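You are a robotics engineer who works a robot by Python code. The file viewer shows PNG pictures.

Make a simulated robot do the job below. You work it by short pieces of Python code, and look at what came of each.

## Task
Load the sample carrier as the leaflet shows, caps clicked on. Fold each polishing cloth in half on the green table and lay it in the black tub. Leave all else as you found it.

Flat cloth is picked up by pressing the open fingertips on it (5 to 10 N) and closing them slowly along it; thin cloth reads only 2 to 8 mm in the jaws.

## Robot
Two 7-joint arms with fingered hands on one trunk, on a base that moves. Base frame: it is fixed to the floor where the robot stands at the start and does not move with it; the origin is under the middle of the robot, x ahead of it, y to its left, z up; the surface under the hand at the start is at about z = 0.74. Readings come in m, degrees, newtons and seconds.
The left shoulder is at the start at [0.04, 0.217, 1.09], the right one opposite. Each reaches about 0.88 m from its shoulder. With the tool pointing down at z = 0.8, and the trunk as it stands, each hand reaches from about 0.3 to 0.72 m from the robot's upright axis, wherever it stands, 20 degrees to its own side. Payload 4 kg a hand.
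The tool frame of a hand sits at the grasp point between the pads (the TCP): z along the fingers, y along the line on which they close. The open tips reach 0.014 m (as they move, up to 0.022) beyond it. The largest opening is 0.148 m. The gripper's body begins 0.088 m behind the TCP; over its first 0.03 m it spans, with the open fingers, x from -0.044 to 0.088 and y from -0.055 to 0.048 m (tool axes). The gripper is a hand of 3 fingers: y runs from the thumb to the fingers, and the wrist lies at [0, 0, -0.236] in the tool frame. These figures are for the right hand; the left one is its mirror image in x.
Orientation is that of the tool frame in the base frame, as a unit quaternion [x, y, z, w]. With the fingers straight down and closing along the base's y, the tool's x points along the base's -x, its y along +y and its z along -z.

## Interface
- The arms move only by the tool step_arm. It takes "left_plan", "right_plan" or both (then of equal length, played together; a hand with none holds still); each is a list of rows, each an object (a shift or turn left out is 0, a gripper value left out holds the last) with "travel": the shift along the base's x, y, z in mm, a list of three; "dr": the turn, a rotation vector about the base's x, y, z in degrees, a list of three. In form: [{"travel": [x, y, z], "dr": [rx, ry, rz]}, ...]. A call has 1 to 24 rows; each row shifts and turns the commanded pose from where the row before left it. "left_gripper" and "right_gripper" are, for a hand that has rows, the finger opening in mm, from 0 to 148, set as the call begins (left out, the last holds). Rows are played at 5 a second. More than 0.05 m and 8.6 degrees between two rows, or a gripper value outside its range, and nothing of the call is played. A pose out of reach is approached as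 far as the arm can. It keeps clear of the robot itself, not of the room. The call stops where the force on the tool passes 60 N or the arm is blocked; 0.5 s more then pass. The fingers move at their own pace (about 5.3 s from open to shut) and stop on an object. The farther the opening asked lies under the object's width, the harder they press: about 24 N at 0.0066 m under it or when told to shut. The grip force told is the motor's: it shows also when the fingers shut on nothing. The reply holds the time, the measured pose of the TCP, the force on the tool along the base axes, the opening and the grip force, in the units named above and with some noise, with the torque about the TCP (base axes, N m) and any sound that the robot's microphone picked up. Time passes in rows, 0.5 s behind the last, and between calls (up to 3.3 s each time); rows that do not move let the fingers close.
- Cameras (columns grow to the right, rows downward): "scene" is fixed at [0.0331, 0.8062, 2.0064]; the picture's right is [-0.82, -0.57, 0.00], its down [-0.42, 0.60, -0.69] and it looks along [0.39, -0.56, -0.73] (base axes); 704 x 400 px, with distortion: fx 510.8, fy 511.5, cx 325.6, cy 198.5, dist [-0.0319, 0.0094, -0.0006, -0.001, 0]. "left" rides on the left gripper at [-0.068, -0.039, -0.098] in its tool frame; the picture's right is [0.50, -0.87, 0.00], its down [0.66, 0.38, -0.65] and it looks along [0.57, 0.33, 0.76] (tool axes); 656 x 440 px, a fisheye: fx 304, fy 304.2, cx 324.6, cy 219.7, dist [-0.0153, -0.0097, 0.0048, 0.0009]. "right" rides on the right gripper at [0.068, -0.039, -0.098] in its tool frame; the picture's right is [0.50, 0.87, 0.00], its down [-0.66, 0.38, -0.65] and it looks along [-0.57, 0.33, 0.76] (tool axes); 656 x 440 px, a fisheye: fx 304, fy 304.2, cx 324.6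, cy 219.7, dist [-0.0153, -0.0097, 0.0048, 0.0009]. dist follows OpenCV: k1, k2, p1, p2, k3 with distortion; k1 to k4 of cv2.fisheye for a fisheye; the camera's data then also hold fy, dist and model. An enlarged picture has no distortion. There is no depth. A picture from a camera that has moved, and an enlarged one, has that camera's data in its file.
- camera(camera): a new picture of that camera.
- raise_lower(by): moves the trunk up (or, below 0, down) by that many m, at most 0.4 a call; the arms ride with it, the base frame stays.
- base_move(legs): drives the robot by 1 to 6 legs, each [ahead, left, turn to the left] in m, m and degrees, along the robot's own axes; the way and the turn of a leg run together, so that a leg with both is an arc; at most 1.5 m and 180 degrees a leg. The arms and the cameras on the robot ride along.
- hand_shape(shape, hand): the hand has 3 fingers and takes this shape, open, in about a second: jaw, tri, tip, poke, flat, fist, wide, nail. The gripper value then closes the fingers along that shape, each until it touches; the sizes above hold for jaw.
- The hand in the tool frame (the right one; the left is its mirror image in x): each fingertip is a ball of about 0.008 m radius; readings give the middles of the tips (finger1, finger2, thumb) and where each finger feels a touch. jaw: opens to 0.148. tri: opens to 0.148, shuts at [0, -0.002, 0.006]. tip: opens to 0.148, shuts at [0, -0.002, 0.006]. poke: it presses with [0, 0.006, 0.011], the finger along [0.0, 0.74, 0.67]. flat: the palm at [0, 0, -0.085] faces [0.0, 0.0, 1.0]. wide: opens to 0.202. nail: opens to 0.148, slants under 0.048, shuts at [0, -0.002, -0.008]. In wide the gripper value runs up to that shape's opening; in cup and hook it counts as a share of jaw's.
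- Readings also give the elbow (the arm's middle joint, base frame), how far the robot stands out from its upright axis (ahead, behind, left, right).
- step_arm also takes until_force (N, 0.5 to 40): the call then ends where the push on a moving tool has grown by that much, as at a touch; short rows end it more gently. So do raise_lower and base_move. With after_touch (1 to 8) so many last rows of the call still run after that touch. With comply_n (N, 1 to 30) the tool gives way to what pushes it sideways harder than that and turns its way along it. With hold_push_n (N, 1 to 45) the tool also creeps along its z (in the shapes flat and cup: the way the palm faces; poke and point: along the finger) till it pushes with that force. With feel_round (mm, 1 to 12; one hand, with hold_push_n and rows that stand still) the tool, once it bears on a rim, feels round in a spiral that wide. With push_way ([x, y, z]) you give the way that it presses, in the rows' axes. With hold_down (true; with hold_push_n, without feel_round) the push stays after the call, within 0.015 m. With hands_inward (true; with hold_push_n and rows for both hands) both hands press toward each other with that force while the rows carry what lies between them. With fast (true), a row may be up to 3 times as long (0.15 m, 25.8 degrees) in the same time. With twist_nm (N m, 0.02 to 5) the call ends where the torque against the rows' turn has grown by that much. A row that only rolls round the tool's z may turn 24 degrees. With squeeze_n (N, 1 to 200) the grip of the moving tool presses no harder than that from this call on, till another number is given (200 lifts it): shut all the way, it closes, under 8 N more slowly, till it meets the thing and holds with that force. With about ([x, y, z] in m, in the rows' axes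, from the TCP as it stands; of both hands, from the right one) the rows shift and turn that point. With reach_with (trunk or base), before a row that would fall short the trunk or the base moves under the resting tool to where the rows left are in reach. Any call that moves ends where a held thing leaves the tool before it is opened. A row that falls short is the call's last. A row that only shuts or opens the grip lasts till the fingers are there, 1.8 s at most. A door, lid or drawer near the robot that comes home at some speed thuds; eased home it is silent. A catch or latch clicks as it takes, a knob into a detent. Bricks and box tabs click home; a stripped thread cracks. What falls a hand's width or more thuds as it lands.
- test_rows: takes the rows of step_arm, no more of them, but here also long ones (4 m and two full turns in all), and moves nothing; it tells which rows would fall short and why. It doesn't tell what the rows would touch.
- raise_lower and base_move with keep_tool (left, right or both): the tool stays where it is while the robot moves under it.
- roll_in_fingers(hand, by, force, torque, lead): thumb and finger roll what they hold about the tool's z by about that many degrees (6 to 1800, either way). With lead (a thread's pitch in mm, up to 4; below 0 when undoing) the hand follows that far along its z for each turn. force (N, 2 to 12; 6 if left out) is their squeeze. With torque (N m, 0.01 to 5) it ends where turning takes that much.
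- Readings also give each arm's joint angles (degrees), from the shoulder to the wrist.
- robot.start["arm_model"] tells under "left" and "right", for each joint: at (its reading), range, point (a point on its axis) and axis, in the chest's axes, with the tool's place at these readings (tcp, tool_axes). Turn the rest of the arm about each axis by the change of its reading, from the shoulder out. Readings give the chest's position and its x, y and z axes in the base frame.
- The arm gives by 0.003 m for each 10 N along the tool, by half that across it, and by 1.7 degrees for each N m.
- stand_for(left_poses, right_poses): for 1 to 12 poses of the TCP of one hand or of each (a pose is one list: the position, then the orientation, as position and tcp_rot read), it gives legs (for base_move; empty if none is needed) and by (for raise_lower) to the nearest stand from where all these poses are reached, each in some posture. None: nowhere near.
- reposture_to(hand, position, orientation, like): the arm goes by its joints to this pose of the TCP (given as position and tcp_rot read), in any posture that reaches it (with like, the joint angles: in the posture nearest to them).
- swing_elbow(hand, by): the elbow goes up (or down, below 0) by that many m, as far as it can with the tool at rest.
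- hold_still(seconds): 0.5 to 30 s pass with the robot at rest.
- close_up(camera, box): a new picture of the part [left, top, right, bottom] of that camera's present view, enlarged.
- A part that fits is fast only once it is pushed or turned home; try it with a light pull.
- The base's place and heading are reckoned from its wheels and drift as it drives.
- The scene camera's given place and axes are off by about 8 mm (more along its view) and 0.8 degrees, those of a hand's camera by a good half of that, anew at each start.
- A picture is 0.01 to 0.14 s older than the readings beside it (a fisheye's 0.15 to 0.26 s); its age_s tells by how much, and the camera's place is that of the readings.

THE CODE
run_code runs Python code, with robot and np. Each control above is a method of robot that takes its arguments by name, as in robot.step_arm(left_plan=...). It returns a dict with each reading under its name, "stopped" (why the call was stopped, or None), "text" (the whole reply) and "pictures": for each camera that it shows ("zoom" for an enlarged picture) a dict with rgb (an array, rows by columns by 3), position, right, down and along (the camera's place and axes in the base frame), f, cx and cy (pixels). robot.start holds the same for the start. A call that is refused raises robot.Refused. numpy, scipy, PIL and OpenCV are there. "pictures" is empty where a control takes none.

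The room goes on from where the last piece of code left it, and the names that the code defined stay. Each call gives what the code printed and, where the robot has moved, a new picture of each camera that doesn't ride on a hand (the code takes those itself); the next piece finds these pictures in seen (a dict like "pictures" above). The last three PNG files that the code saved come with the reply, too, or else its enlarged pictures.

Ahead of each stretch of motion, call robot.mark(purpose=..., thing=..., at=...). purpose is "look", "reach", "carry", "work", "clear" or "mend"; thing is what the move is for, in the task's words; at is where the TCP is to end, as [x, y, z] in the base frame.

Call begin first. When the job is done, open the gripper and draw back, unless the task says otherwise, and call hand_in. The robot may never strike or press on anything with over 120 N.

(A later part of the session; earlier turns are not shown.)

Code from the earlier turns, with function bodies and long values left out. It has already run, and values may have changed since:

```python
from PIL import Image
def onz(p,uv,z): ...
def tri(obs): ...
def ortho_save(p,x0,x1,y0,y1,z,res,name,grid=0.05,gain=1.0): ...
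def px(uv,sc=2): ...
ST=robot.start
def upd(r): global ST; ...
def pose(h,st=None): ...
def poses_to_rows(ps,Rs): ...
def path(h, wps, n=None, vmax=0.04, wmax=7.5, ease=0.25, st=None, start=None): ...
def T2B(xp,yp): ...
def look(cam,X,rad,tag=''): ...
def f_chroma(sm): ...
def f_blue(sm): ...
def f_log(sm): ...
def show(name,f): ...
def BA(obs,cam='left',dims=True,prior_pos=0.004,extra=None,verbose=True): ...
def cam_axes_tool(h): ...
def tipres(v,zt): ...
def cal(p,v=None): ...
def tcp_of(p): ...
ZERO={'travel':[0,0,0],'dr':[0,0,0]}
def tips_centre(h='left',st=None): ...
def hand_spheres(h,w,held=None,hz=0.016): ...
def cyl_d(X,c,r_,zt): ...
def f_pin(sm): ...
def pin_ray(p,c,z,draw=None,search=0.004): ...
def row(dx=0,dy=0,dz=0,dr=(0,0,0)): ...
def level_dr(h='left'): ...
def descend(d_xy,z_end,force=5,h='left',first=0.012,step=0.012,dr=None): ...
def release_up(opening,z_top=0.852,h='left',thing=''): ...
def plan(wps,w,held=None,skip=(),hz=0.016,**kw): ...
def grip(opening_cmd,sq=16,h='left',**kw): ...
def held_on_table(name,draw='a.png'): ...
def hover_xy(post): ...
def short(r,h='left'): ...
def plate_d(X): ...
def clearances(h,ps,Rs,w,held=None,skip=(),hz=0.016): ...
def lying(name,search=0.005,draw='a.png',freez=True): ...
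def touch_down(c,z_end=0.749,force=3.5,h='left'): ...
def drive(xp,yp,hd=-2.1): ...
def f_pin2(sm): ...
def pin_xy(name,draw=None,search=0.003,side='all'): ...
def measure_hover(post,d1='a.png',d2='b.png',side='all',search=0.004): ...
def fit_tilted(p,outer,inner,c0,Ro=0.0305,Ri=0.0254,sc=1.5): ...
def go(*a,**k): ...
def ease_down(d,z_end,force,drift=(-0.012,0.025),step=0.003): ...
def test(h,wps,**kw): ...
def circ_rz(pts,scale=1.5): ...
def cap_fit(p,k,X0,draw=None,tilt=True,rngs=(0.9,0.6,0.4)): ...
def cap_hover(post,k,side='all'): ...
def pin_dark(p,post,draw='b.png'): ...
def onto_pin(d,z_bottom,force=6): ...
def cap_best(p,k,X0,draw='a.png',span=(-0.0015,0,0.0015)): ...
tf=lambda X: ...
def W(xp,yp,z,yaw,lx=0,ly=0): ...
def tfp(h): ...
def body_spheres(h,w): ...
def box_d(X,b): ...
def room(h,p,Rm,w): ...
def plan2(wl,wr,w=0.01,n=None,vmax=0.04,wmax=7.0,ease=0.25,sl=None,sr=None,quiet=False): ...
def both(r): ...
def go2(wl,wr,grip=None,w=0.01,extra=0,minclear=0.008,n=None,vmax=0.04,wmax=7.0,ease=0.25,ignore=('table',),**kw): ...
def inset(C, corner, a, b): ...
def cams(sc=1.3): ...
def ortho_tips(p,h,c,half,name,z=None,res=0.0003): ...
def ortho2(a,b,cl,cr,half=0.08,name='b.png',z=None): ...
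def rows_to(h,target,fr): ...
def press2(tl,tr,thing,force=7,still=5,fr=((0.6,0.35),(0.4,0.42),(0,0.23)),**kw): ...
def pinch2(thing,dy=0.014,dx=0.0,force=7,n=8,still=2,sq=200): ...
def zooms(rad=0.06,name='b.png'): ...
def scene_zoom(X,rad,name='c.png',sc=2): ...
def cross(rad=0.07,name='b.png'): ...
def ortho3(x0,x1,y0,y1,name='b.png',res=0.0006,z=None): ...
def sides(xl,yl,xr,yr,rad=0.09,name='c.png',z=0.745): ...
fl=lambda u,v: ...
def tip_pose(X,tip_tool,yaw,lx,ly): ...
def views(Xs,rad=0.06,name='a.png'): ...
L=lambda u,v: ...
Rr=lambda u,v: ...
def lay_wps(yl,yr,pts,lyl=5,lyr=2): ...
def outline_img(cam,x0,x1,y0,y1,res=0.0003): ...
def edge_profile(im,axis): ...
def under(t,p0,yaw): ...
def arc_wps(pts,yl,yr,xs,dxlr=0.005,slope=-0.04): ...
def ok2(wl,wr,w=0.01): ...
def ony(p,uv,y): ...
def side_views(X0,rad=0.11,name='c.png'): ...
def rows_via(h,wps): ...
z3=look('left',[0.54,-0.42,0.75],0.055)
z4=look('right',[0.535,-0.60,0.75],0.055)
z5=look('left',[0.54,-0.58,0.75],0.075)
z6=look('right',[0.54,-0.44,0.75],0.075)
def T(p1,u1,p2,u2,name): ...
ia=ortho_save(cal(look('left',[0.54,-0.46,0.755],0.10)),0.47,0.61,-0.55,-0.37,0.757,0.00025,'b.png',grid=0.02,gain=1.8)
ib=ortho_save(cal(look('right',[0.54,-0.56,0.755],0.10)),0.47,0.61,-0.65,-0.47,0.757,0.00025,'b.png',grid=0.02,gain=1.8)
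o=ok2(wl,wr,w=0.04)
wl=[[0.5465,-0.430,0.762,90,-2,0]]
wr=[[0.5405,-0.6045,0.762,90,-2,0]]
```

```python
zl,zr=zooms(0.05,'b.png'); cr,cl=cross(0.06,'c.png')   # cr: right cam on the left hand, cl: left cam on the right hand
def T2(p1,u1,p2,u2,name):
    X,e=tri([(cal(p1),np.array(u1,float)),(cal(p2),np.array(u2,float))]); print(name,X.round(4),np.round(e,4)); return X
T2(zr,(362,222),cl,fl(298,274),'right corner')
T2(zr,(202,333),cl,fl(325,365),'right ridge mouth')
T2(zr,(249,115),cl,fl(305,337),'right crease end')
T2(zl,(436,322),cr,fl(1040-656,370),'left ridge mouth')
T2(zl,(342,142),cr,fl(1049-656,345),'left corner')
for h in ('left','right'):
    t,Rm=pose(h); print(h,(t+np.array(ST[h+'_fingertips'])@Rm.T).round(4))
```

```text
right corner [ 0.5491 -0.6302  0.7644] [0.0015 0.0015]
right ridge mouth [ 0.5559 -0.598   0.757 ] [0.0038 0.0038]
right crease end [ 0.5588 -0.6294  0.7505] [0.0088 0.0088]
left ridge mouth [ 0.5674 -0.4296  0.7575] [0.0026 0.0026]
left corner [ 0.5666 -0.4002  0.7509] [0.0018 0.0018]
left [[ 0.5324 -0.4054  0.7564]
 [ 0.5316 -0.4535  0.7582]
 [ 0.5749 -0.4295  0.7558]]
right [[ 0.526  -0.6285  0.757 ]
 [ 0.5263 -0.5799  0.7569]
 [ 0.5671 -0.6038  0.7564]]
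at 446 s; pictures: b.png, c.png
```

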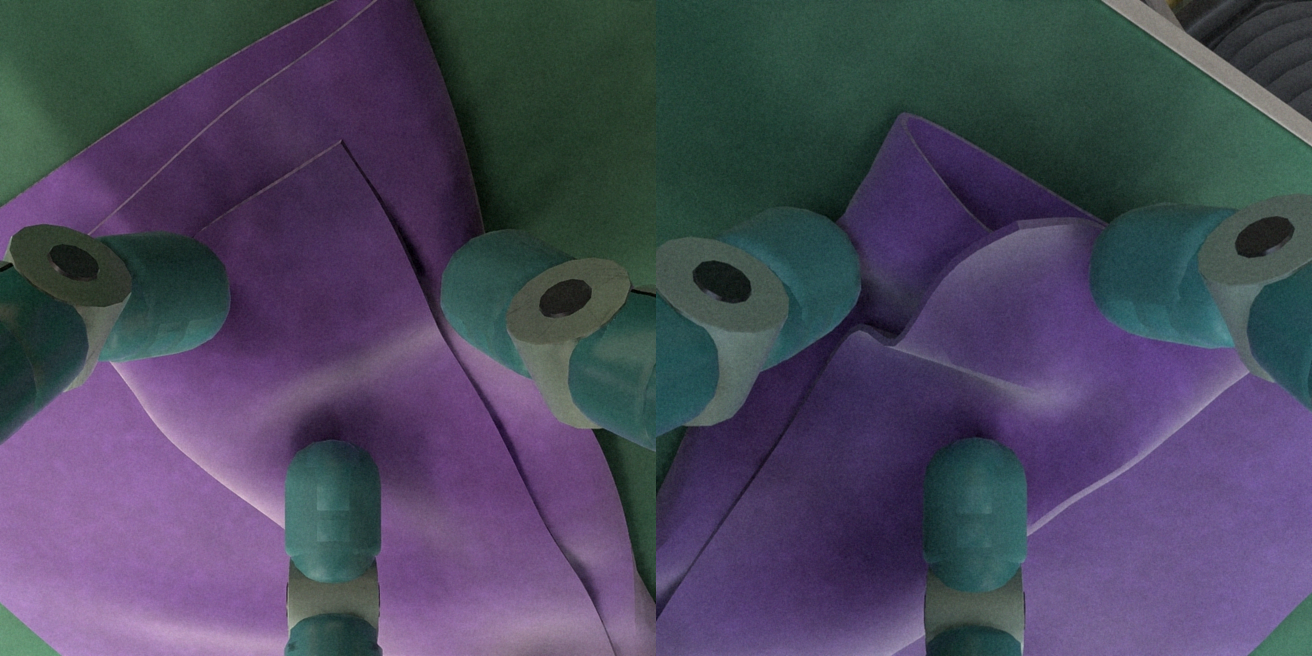

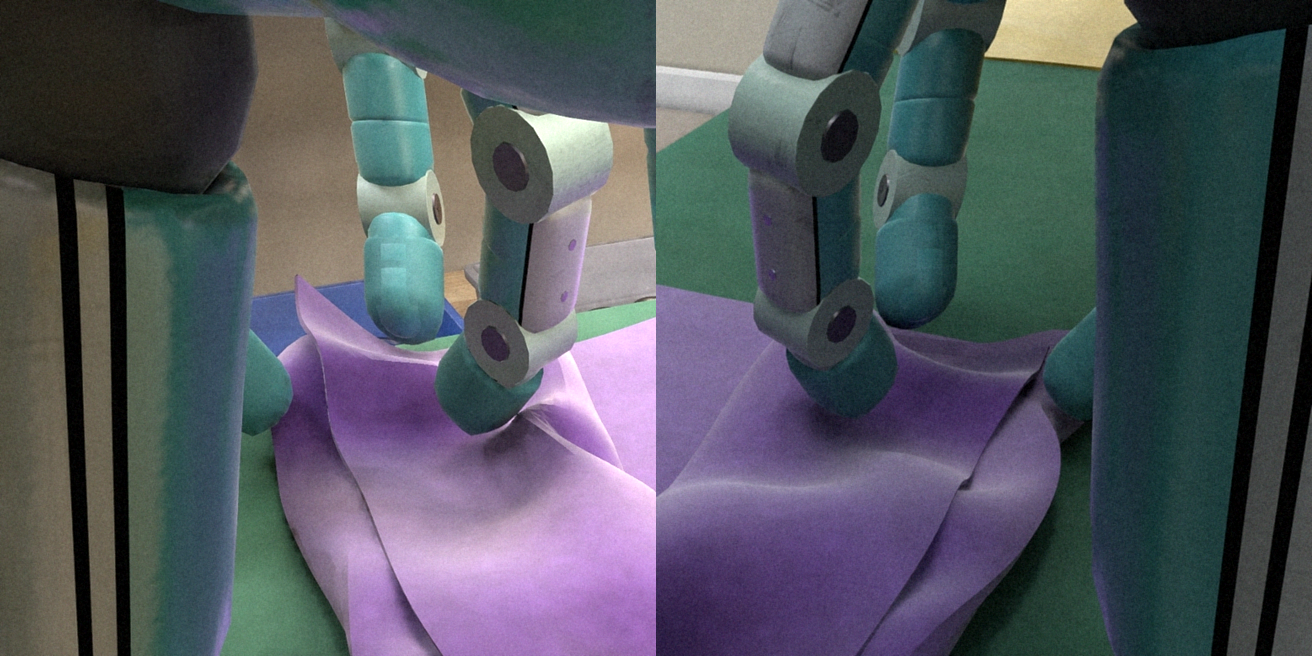

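```python
robot.mark(purpose='mend',thing='turned-back flap of purple polishing cloth',at=[0.537,-0.608,0.766])
r=upd(robot.step_arm(right_plan=rows_via('right',[[0.5405,-0.606,0.7675,90,2,0],[0.5365,-0.608,0.7668,90,2,0]])))
r=upd(robot.step_arm(left_plan=[ZERO]*5+[row(0,0,0)]*3,right_plan=[ZERO]*2+[row(0,0,-0.001)]*2+[ZERO]*4,left_gripper=0,right_gripper=0,squeeze_n=14)); both(r)
print(ST['left_fingertips'],ST['right_fingertips'])
zl,zr=zooms(0.05,'b.png'); cr,cl=cross(0.06,'c.png')
```

```text
t 450.5 | p [0.5462, -0.4304, 0.7637] ypl [89.7 -1.8 -0.2] F [-0.9, -0.7, 3.4] w 0.0 g 13.6 | elbow [0.478, -0.161, 1.031] q [98.4, 26.8, -98.5, 106.9, -113.6, 100.6, 49.7] chest z 0.9845 base [0.0934, -0.5024, -2.2] []
t 450.5 | p [0.5369, -0.6079, 0.7659] ypl [90.2  1.7  0.1] F [-0.1, 0.4, 2.9] w 0.0 g 13.9 | elbow [0.4509, -0.876, 1.024] q [97.2, 27.8, -96.0, 111.0, -118.7, 102.3, 48.7] chest z 0.9845 base [0.0934, -0.5024, -2.2] []
[[-0.005, 0.0051, 0.0093], [0.0067, 0.0042, 0.0082], [-0.0003, -0.0049, 0.0069]] [[0.006, 0.005, 0.0079], [-0.0073, 0.0077, 0.0077], [0.0, -0.0047, 0.0072]]
at 454 s; pictures: scene, b.png, c.png
```

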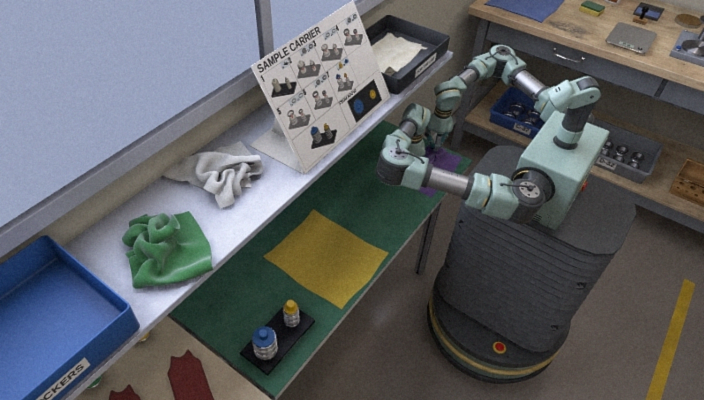

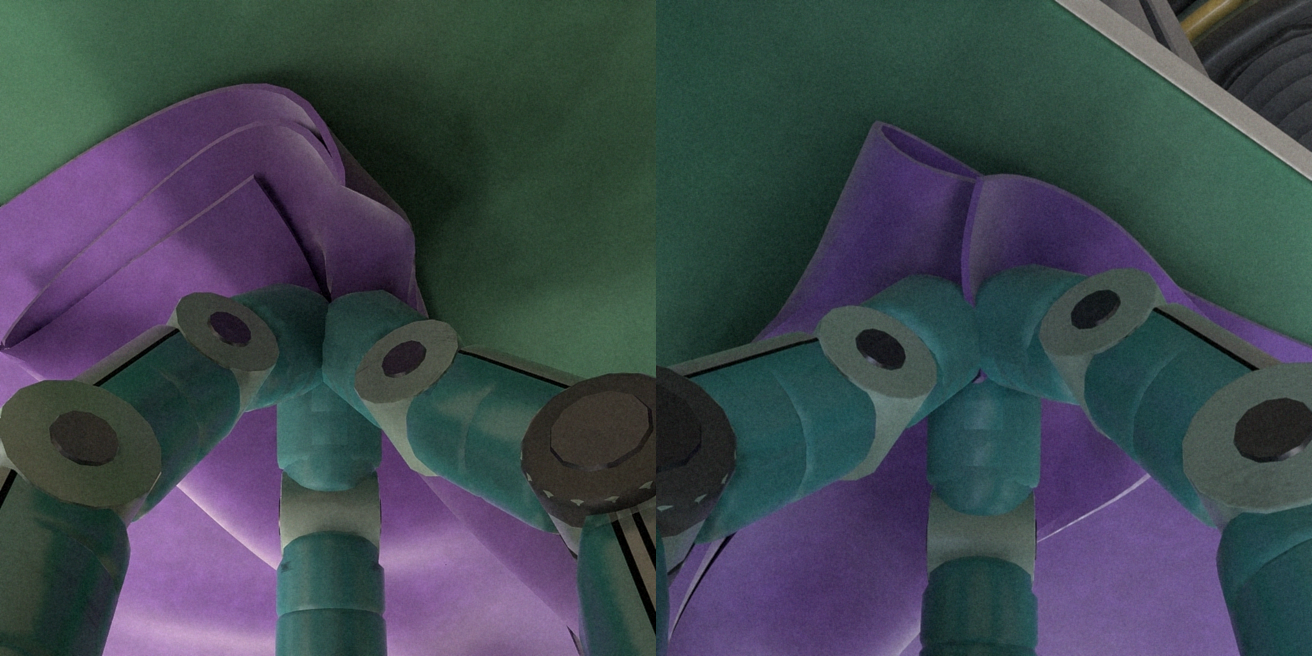

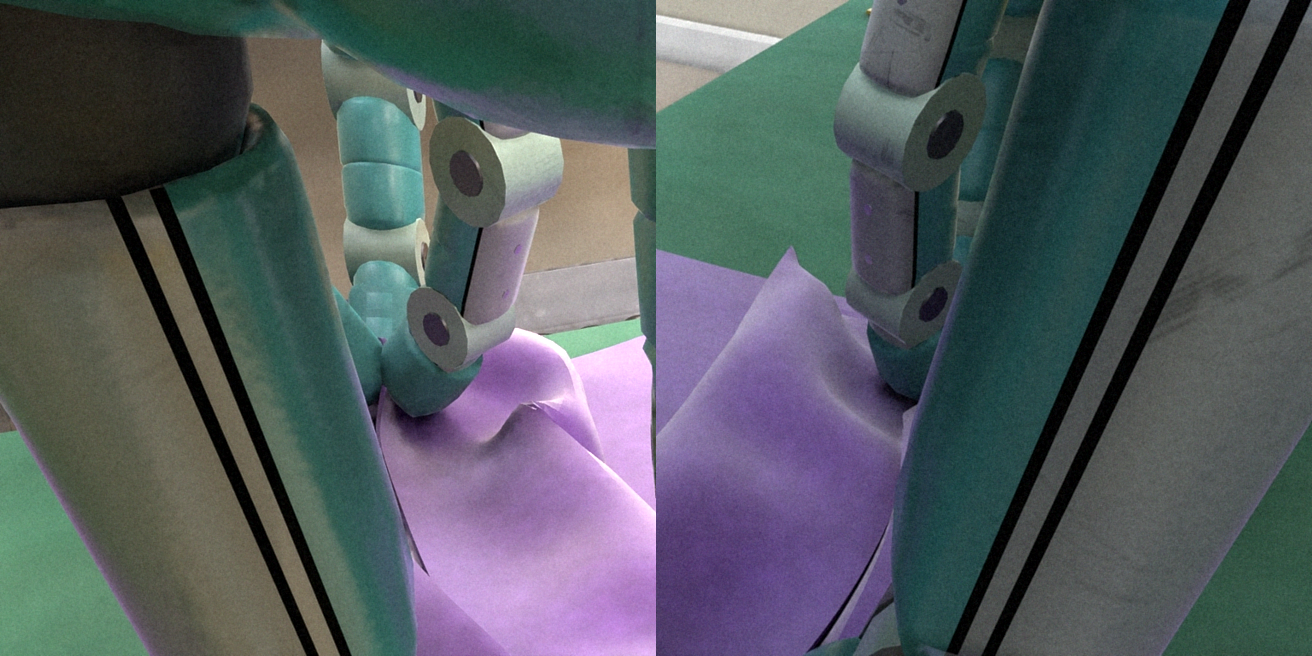

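```python
wl=[[0.544,-0.4304,0.775,90,2,0],[0.537,-0.4304,0.788,90,7,0]]; wr=[[0.535,-0.607,0.777,90,4,0],[0.529,-0.606,0.789,90,8,0]]
robot.mark(purpose='work',thing='fold purple polishing cloth',at=wl[-1][:3])
r=go2(wl,wr,vmax=0.014,wmax=5)
a,b=cams(); zl,zr=zooms(0.07,'b.png'); cr,cl=cross(0.08,'c.png')
```

```text
3 rows {'l:shelf': (0.029, 1.5), 'l:table': (0.01, 0.0), 'r:shelf': (0.033, 1.5), 'r:table': (0.012, 0.0)}
t 455.8 | p [0.5374, -0.4302, 0.7869] ypl [90.2  6.7 -0.1] F [-0.8, 0.8, 0.1] w 0.0 g 3.0 | elbow [0.472, -0.154, 1.05] q [101.7, 28.1, -97.5, 116.5, -119.7, 100.7, 59.2] chest z 0.9844 base [0.0934, -0.5024, -2.2] []
t 455.8 | p [0.5289, -0.6066, 0.7874] ypl [90.   8.4  0. ] F [0.3, 0.6, -1.2] w 0.0 g 14.2 | elbow [0.446, -0.882, 1.041] q [100.0, 28.8, -95.1, 118.6, -123.3, 102.9, 55.6] chest z 0.9844 base [0.0934, -0.5024, -2.2] []
at 456 s; pictures: scene, a.png, b.png, c.png
```

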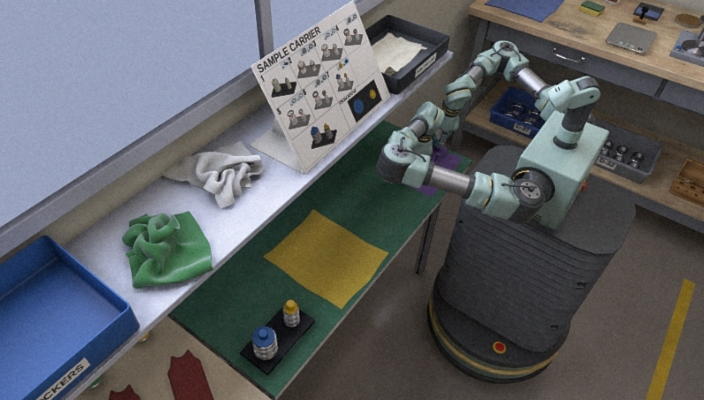

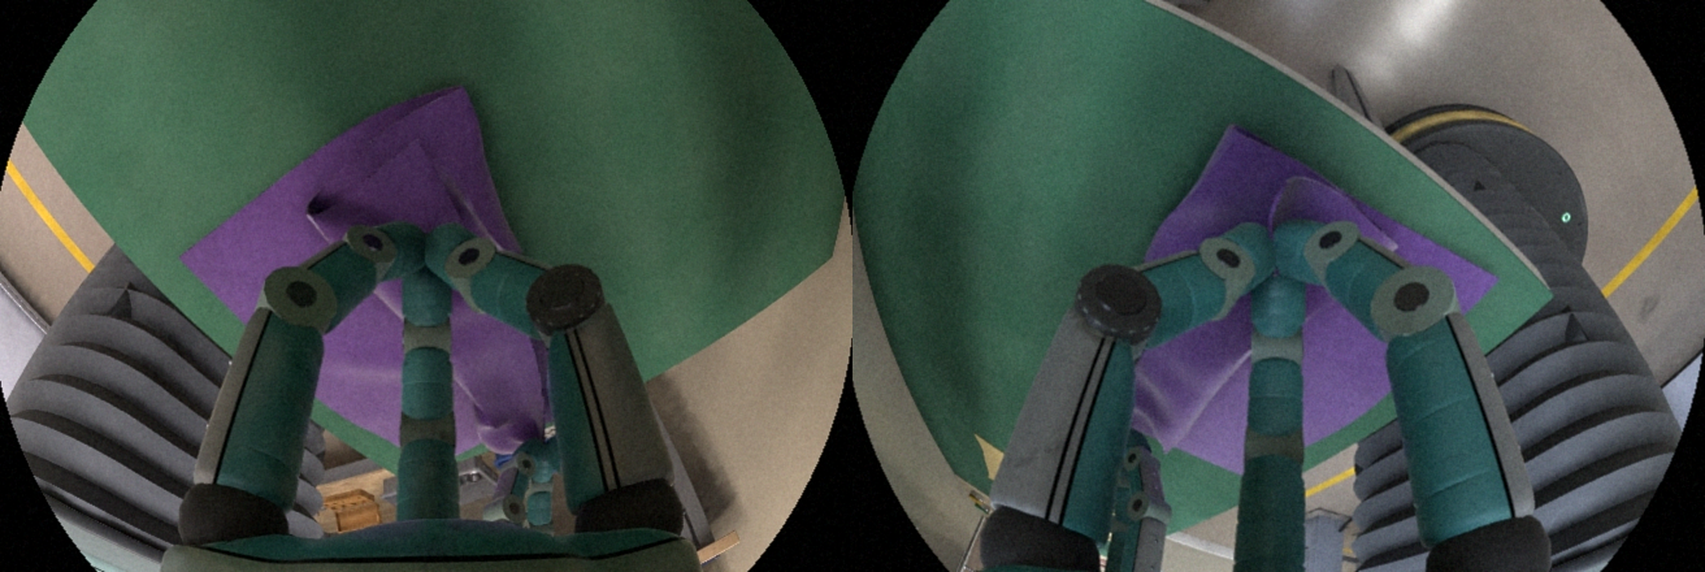

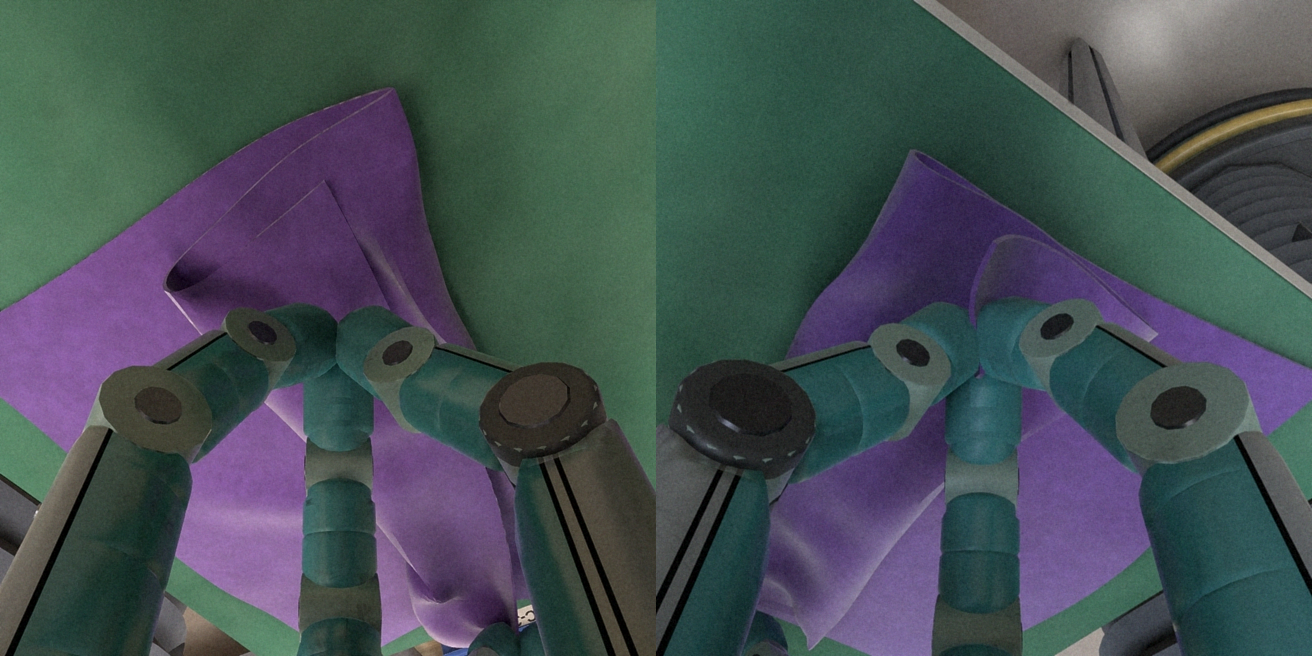

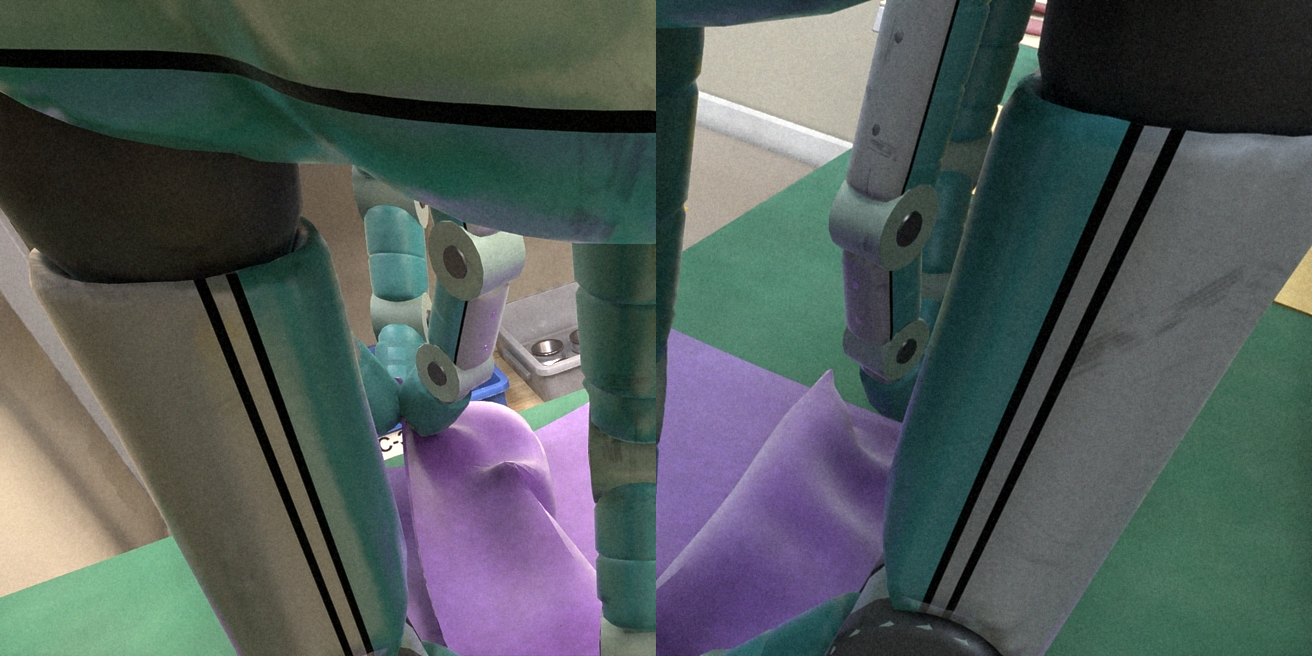

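```python
wl=[[0.543,-0.436,0.791,90,6,0],[0.548,-0.442,0.792,90,6,0]]; wr=[[0.513,-0.606,0.802,90,13,0],[0.492,-0.605,0.806,90,16,0]]
rl,rr,c=plan2(wl,wr,w=0.04,vmax=0.016,wmax=5)
t=robot.test_rows(left_plan=rl,right_plan=rr)['text']; print(t); assert t.startswith('every row')
robot.mark(purpose='work',thing='fold purple polishing cloth',at=wr[-1][:3])
r=upd(robot.step_arm(left_plan=rl+[ZERO],right_plan=rr+[ZERO],left_gripper=44)); both(r)
a,b=cams()
zl=look('left',[0.53,-0.49,0.76],0.10); zr=look('right',[0.53,-0.50,0.76],0.09)
Image.fromarray(np.clip(np.concatenate([zr['rgb'],zl['rgb']],1)[::-1,::-1]*1.8,0,255).astype(np.uint8)).save('b.png')
scene_zoom([0.53,-0.51,0.75],0.13)
```

```text
4 rows {'l:shelf': (0.022, 4.0), 'l:table': (0.032, 0.0), 'r:table': (0.032, 0.0)}
every row is in reach
left fingertips at the last pose, as now bent (base frame): [[0.544, -0.435, 0.783], [0.544, -0.449, 0.783], [0.556, -0.442, 0.785]]
right fingertips at the last pose, as now bent (base frame): [[0.49, -0.611, 0.797], [0.487, -0.599, 0.798], [0.499, -0.605, 0.801]]
t 457.8 | p [0.548, -0.4421, 0.7915] ypl [90.3  6.2  0.4] F [-0.3, 1.5, 0.2] w 0.0422 g 0.1 | elbow [0.477, -0.1681, 1.053] q [102.2, 25.7, -97.5, 112.5, -118.6, 101.2, 57.3] chest z 0.9845 base [0.0934, -0.5024, -2.2] []
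t 457.8 | p [0.4921, -0.6051, 0.8064] ypl [90.1 15.7 -0.2] F [0.3, 0.7, -1.1] w 0.0 g 14.1 | elbow [0.442, -0.882, 1.058] q [102.8, 28.8, -93.8, 131.7, -129.2, 106.0, 67.4] chest z 0.9845 base [0.0934, -0.5024, -2.2] []
at 458 s; pictures: scene, a.png, b.png, c.png
```

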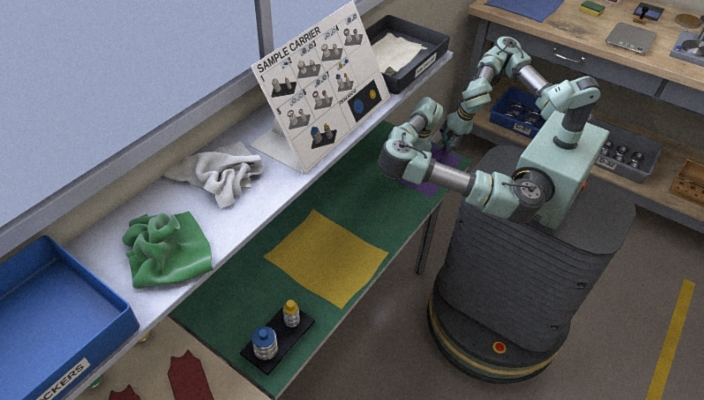

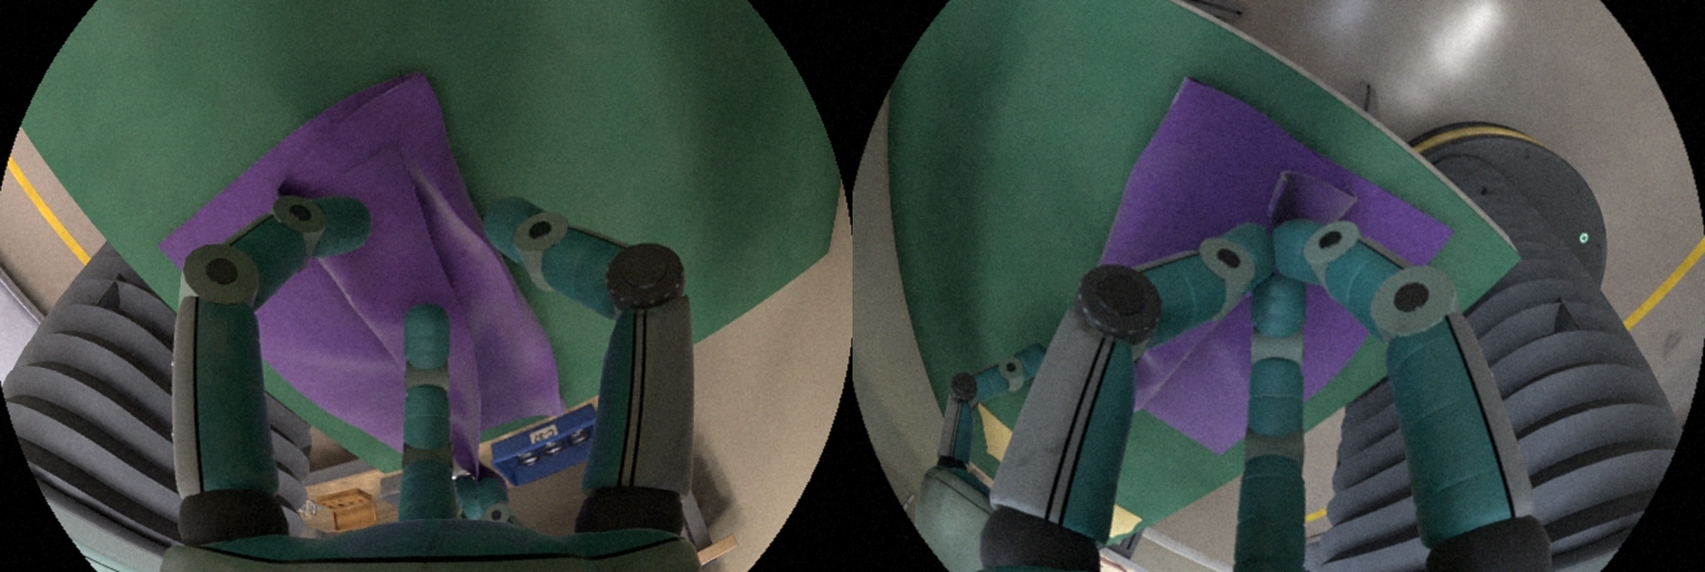

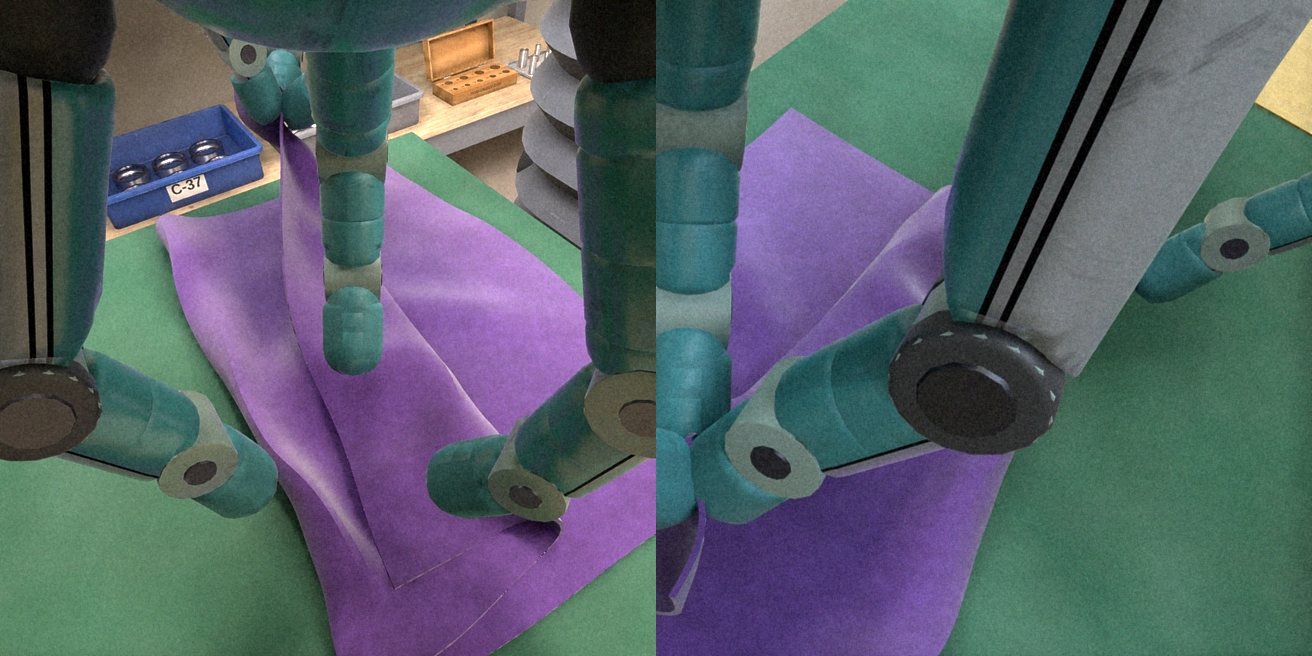

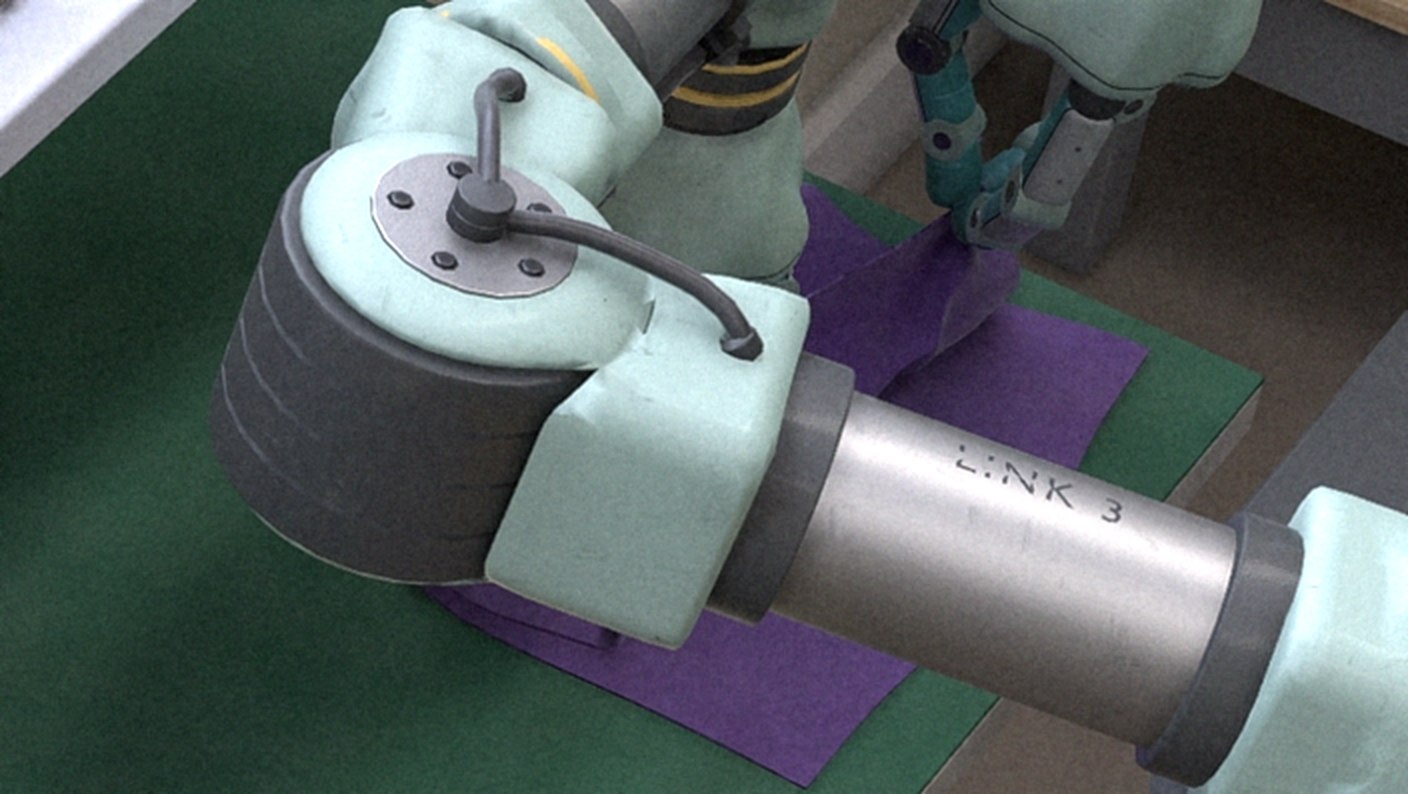

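```python
P=cal(zl); print(P['position'])
for uv in [(395,587),(365,530),(350,470),(340,430),(320,385),(300,340),(288,300),(283,250),(282,200),(283,130)]:
    print(uv,[onz(P,fl(*uv),z)[0][:2].round(3) for z in (0.748,0.755,0.762,0.77,0.78,0.795)])
print('hinge'); 
for uv in [(560,535),(500,430),(450,375),(400,310)]: print(uv,[onz(P,fl(*uv),z)[0][:2].round(3) for z in (0.748,0.755,0.762)])
pz=look('left',[0.53,-0.47,0.75],0.13); ortho_save(cal(pz),0.40,0.61,-0.66,-0.36,0.75,0.0003,'b.png',grid=0.02,gain=2.0)
```

```text
[ 0.5753 -0.3725  0.8938]
(395, 587) [array([ 0.555, -0.413]), array([ 0.556, -0.411]), array([ 0.557, -0.409]), array([ 0.558, -0.407]), array([ 0.56 , -0.404]), array([ 0.562, -0.4  ])]
(365, 530) [array([ 0.554, -0.432]), array([ 0.555, -0.429]), array([ 0.556, -0.427]), array([ 0.557, -0.423]), array([ 0.559, -0.419]), array([ 0.561, -0.413])]
(350, 470) [array([ 0.548, -0.453]), array([ 0.549, -0.449]), array([ 0.55 , -0.445]), array([ 0.552, -0.441]), array([ 0.554, -0.435]), array([ 0.557, -0.427])]
(340, 430) [array([ 0.543, -0.468]), array([ 0.545, -0.464]), array([ 0.546, -0.459]), array([ 0.548, -0.454]), array([ 0.55 , -0.447]), array([ 0.553, -0.437])]
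(320, 385) [array([ 0.54, -0.49]), array([ 0.541, -0.484]), array([ 0.543, -0.479]), array([ 0.545, -0.472]), array([ 0.547, -0.464]), array([ 0.551, -0.452])]
(300, 340) [array([ 0.536, -0.515]), array([ 0.538, -0.508]), array([ 0.539, -0.502]), array([ 0.542, -0.494]), array([ 0.544, -0.484]), array([ 0.548, -0.469])]
(288, 300) [array([ 0.53, -0.54]), array([ 0.532, -0.532]), array([ 0.534, -0.524]), array([ 0.536, -0.515]), array([ 0.54 , -0.503]), array([ 0.544, -0.486])]
(283, 250) [array([ 0.516, -0.574]), array([ 0.519, -0.564]), array([ 0.522, -0.554]), array([ 0.525, -0.543]), array([ 0.529, -0.529]), array([ 0.535, -0.509])]
(282, 200) [array([ 0.499, -0.613]), array([ 0.503, -0.602]), array([ 0.506, -0.59 ]), array([ 0.51 , -0.577]), array([ 0.516, -0.56 ]), array([ 0.523, -0.536])]
(283, 130) [array([ 0.465, -0.685]), array([ 0.471, -0.67 ]), array([ 0.476, -0.655]), array([ 0.482, -0.638]), array([ 0.489, -0.617]), array([ 0.501, -0.584])]
hinge
(560, 535) [array([ 0.507, -0.401]), array([ 0.51, -0.4 ]), array([ 0.514, -0.398])]
(500, 430) [array([ 0.498, -0.439]), array([ 0.502, -0.435]), array([ 0.505, -0.432])]
(450, 375) [array([ 0.497, -0.467]), array([ 0.501, -0.463]), array([ 0.505, -0.458])]
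(400, 310) [array([ 0.494, -0.507]), array([ 0.498, -0.5  ]), array([ 0.502, -0.494])]
at 458 s; pictures: b.png
```

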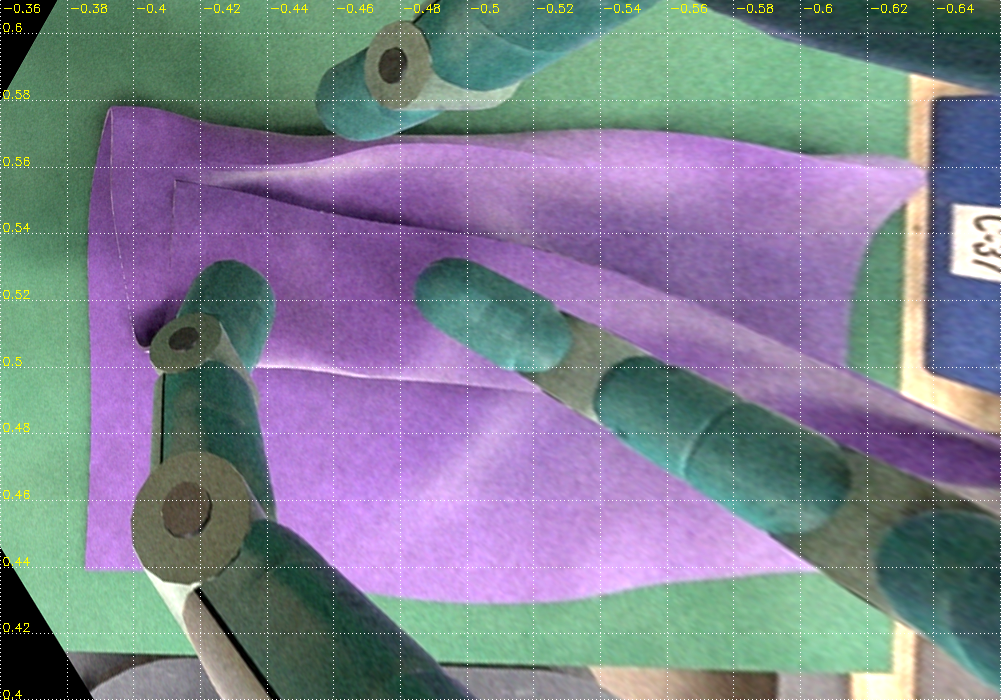

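```python
wr=[[0.468,-0.604,0.798,90,18,0],[0.449,-0.604,0.781,90,18,0]]
ps,Rs=path('right',wr,vmax=0.016,wmax=5); rr=poses_to_rows(ps,Rs)
t=robot.test_rows(right_plan=rr)['text']; print(t); assert t.startswith('every row')
robot.mark(purpose='work',thing='fold purple polishing cloth',at=wr[-1][:3])
r=upd(robot.step_arm(right_plan=rr)); both(r)
a,b=cams()
zl=look('left',[0.51,-0.49,0.76],0.11); zr=look('right',[0.50,-0.50,0.76],0.10)
Image.fromarray(np.clip(np.concatenate([zr['rgb'],zl['rgb']],1)[::-1,::-1]*1.8,0,255).astype(np.uint8)).save('b.png')
zs=scene_zoom([0.51,-0.51,0.75],0.13)
```

```text
every row is in reach
right fingertips at the last pose, as now bent (base frame): [[0.447, -0.609, 0.772], [0.445, -0.597, 0.772], [0.456, -0.603, 0.776]]
t 459.3 | p [0.548, -0.4419, 0.7915] ypl [90.3  6.2  0.4] F [-0.3, 1.4, 0.1] w 0.0422 g 0.0 | elbow [0.477, -0.1681, 1.053] q [102.2, 25.7, -97.5, 112.5, -118.6, 101.2, 57.3] chest z 0.9845 base [0.0934, -0.5024, -2.2] []
t 459.3 | p [0.4487, -0.6033, 0.7812] ypl [89.9 17.9  0.1] F [0.3, 0.7, -1.0] w 0.0 g 13.5 | elbow [0.451, -0.869, 1.042] q [100.2, 26.6, -95.5, 142.3, -136.9, 108.8, 79.3] chest z 0.9845 base [0.0934, -0.5024, -2.2] []
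at 459 s; pictures: scene, a.png, b.png, c.png
```

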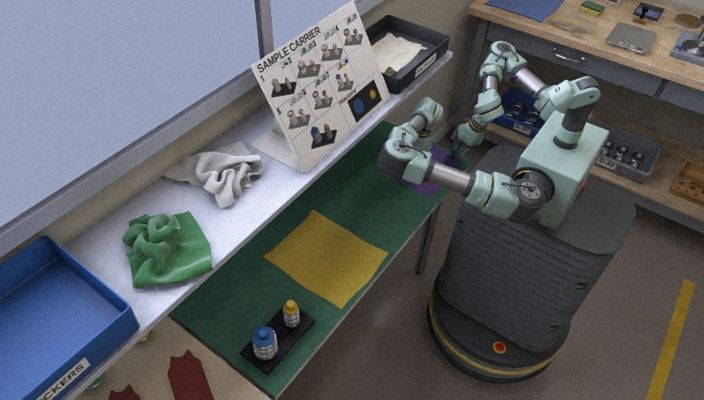

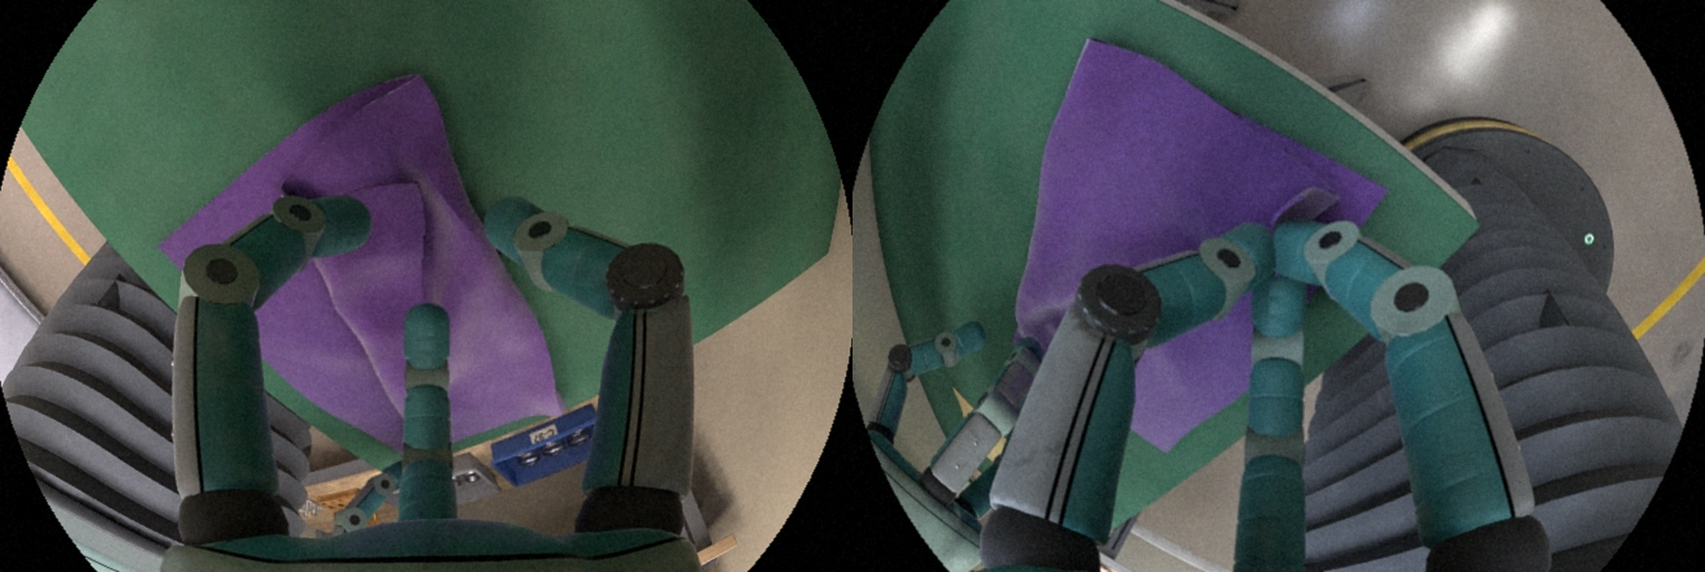

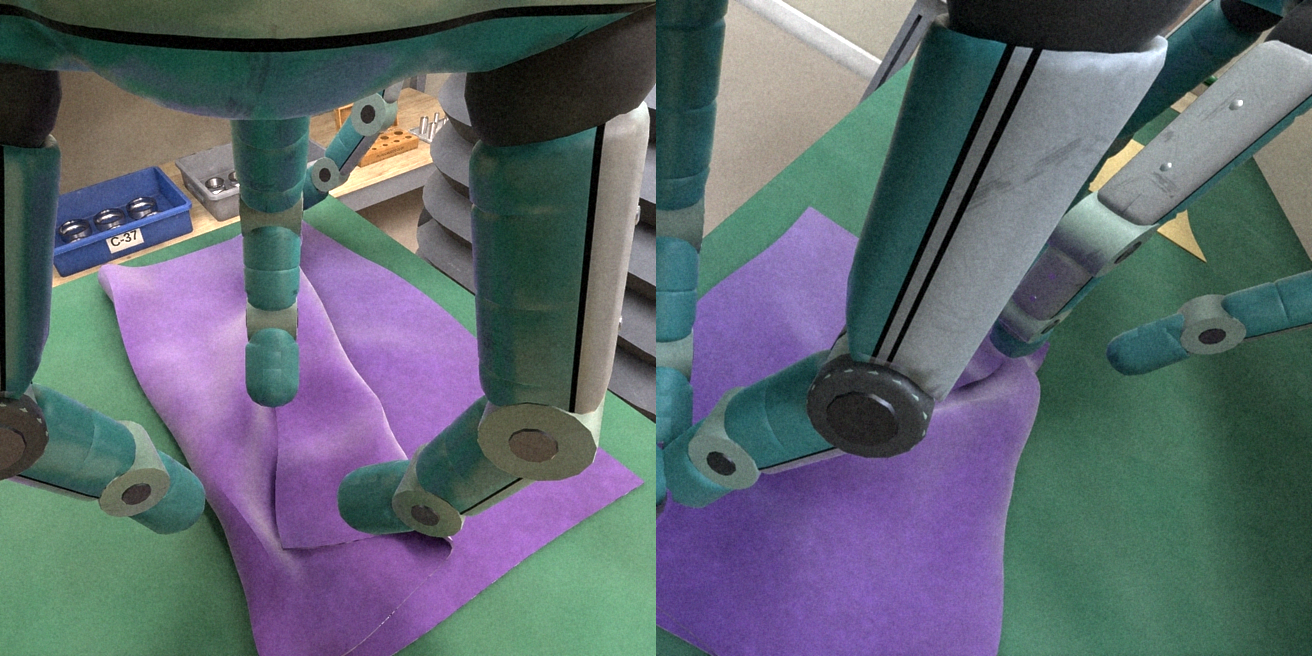

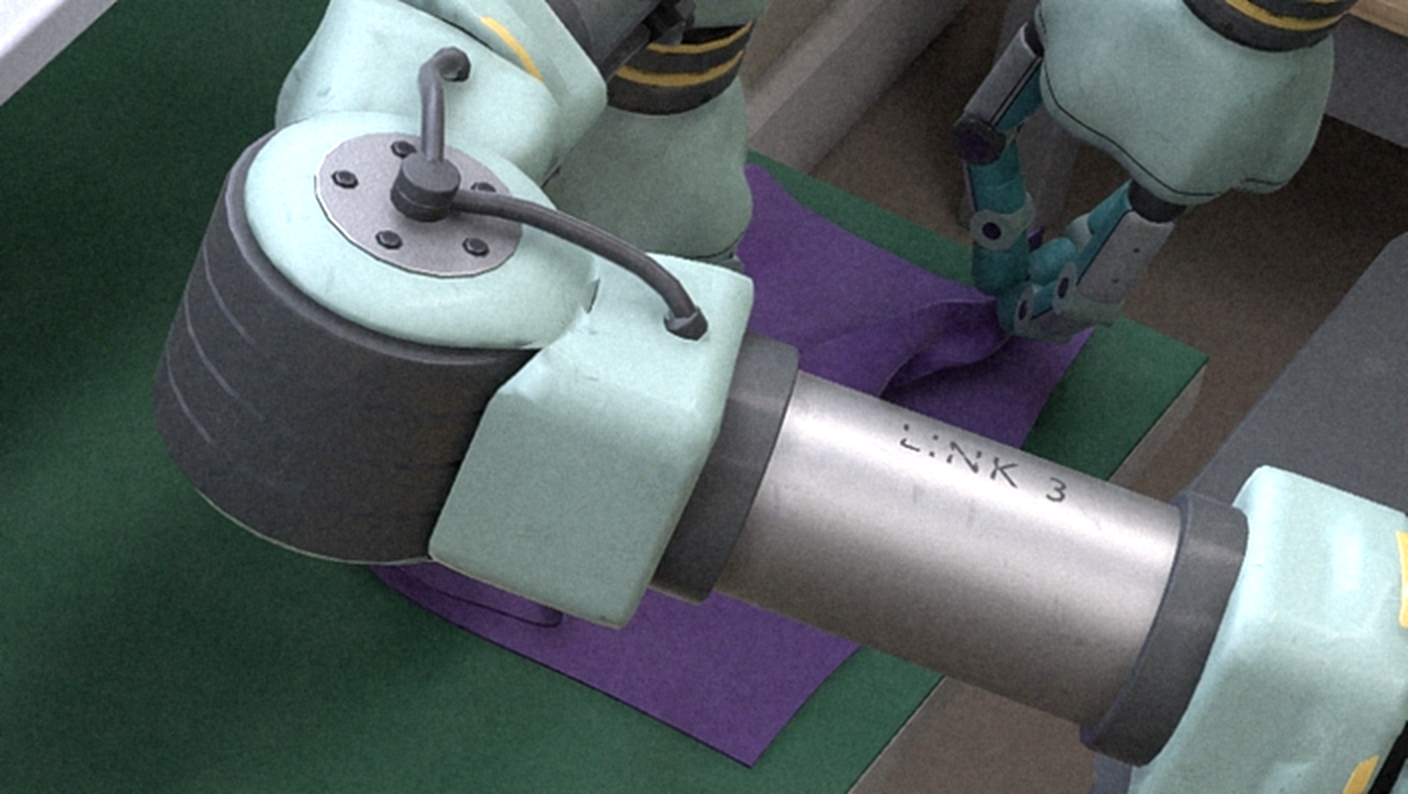

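```python
P=cal(zl); S=cal(zs)
def ray_curve(P,uv,S,uvs):
    best=None
    for a_,b_ in zip(uvs[:-1],uvs[1:]):
        for t in np.linspace(0,1,30):
            X,e=tri([(P,uv),(S,np.array(a_)*(1-t)+np.array(b_)*t)])
            if best is None or e[0]<best[1]: best=(X,e[0])
    return best[0].round(4),round(best[1],4)
su=[px(u) for u in [(760,352),(815,340),(870,325),(930,305),(995,298)]]
for uv in [(283,547),(277,500),(277,450),(277,410)]: print(uv,ray_curve(P,fl(*uv),S,su),[onz(P,fl(*uv),z)[0][:2].round(3) for z in (0.748,0.755,0.762)])
for u in su: print([onz(S,u,z)[0][:2].round(3) for z in (0.75,0.76,0.77)])
print('corner',tri([(P,fl(283,547)),(cal(zr),fl(1000-656,368))]))
pz=look('left',[0.51,-0.47,0.75],0.14); ia=ortho_save(cal(pz),0.40,0.61,-0.66,-0.36,0.752,0.0004,'b.png',grid=0.02,gain=2.0)
pz=look('right',[0.51,-0.54,0.75],0.14); ib=ortho_save(cal(pz),0.40,0.61,-0.66,-0.36,0.752,0.0004,'b.png',grid=0.02,gain=2.0)
ic=ortho_save(S,0.40,0.61,-0.66,-0.36,0.752,0.0004,'b.png',grid=0.02,gain=2.0)
Image.fromarray(np.concatenate([np.concatenate([ia,ib],1),np.concatenate([ic,ic*0],1)],0)).save('b.png')
```

```text
(283, 547) (array([ 0.5231, -0.4432,  0.807 ]), np.float64(0.0502)) [array([ 0.554, -0.431]), array([ 0.555, -0.428]), array([ 0.556, -0.426])]
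(277, 500) (array([ 0.5222, -0.469 ,  0.7811]), np.float64(0.0441)) [array([ 0.547, -0.448]), array([ 0.549, -0.444]), array([ 0.55 , -0.441])]
(277, 450) (array([ 0.5184, -0.4953,  0.7607]), np.float64(0.0349)) [array([ 0.536, -0.467]), array([ 0.538, -0.462]), array([ 0.54 , -0.458])]
(277, 410) (array([ 0.5143, -0.5116,  0.7536]), np.float64(0.0263)) [array([ 0.526, -0.484]), array([ 0.529, -0.479]), array([ 0.531, -0.474])]
[array([ 0.514, -0.552]), array([ 0.51 , -0.541]), array([ 0.506, -0.531])]
[array([ 0.502, -0.568]), array([ 0.498, -0.558]), array([ 0.495, -0.547])]
[array([ 0.49 , -0.586]), array([ 0.487, -0.575]), array([ 0.483, -0.564])]
[array([ 0.479, -0.607]), array([ 0.475, -0.596]), array([ 0.472, -0.585])]
[array([ 0.462, -0.623]), array([ 0.459, -0.612]), array([ 0.456, -0.6  ])]
corner (array([ 0.5565, -0.4312,  0.75  ]), [np.float64(0.002015445825750297), np.float64(0.002015445825750116)])
at 459 s; pictures: b.png
```

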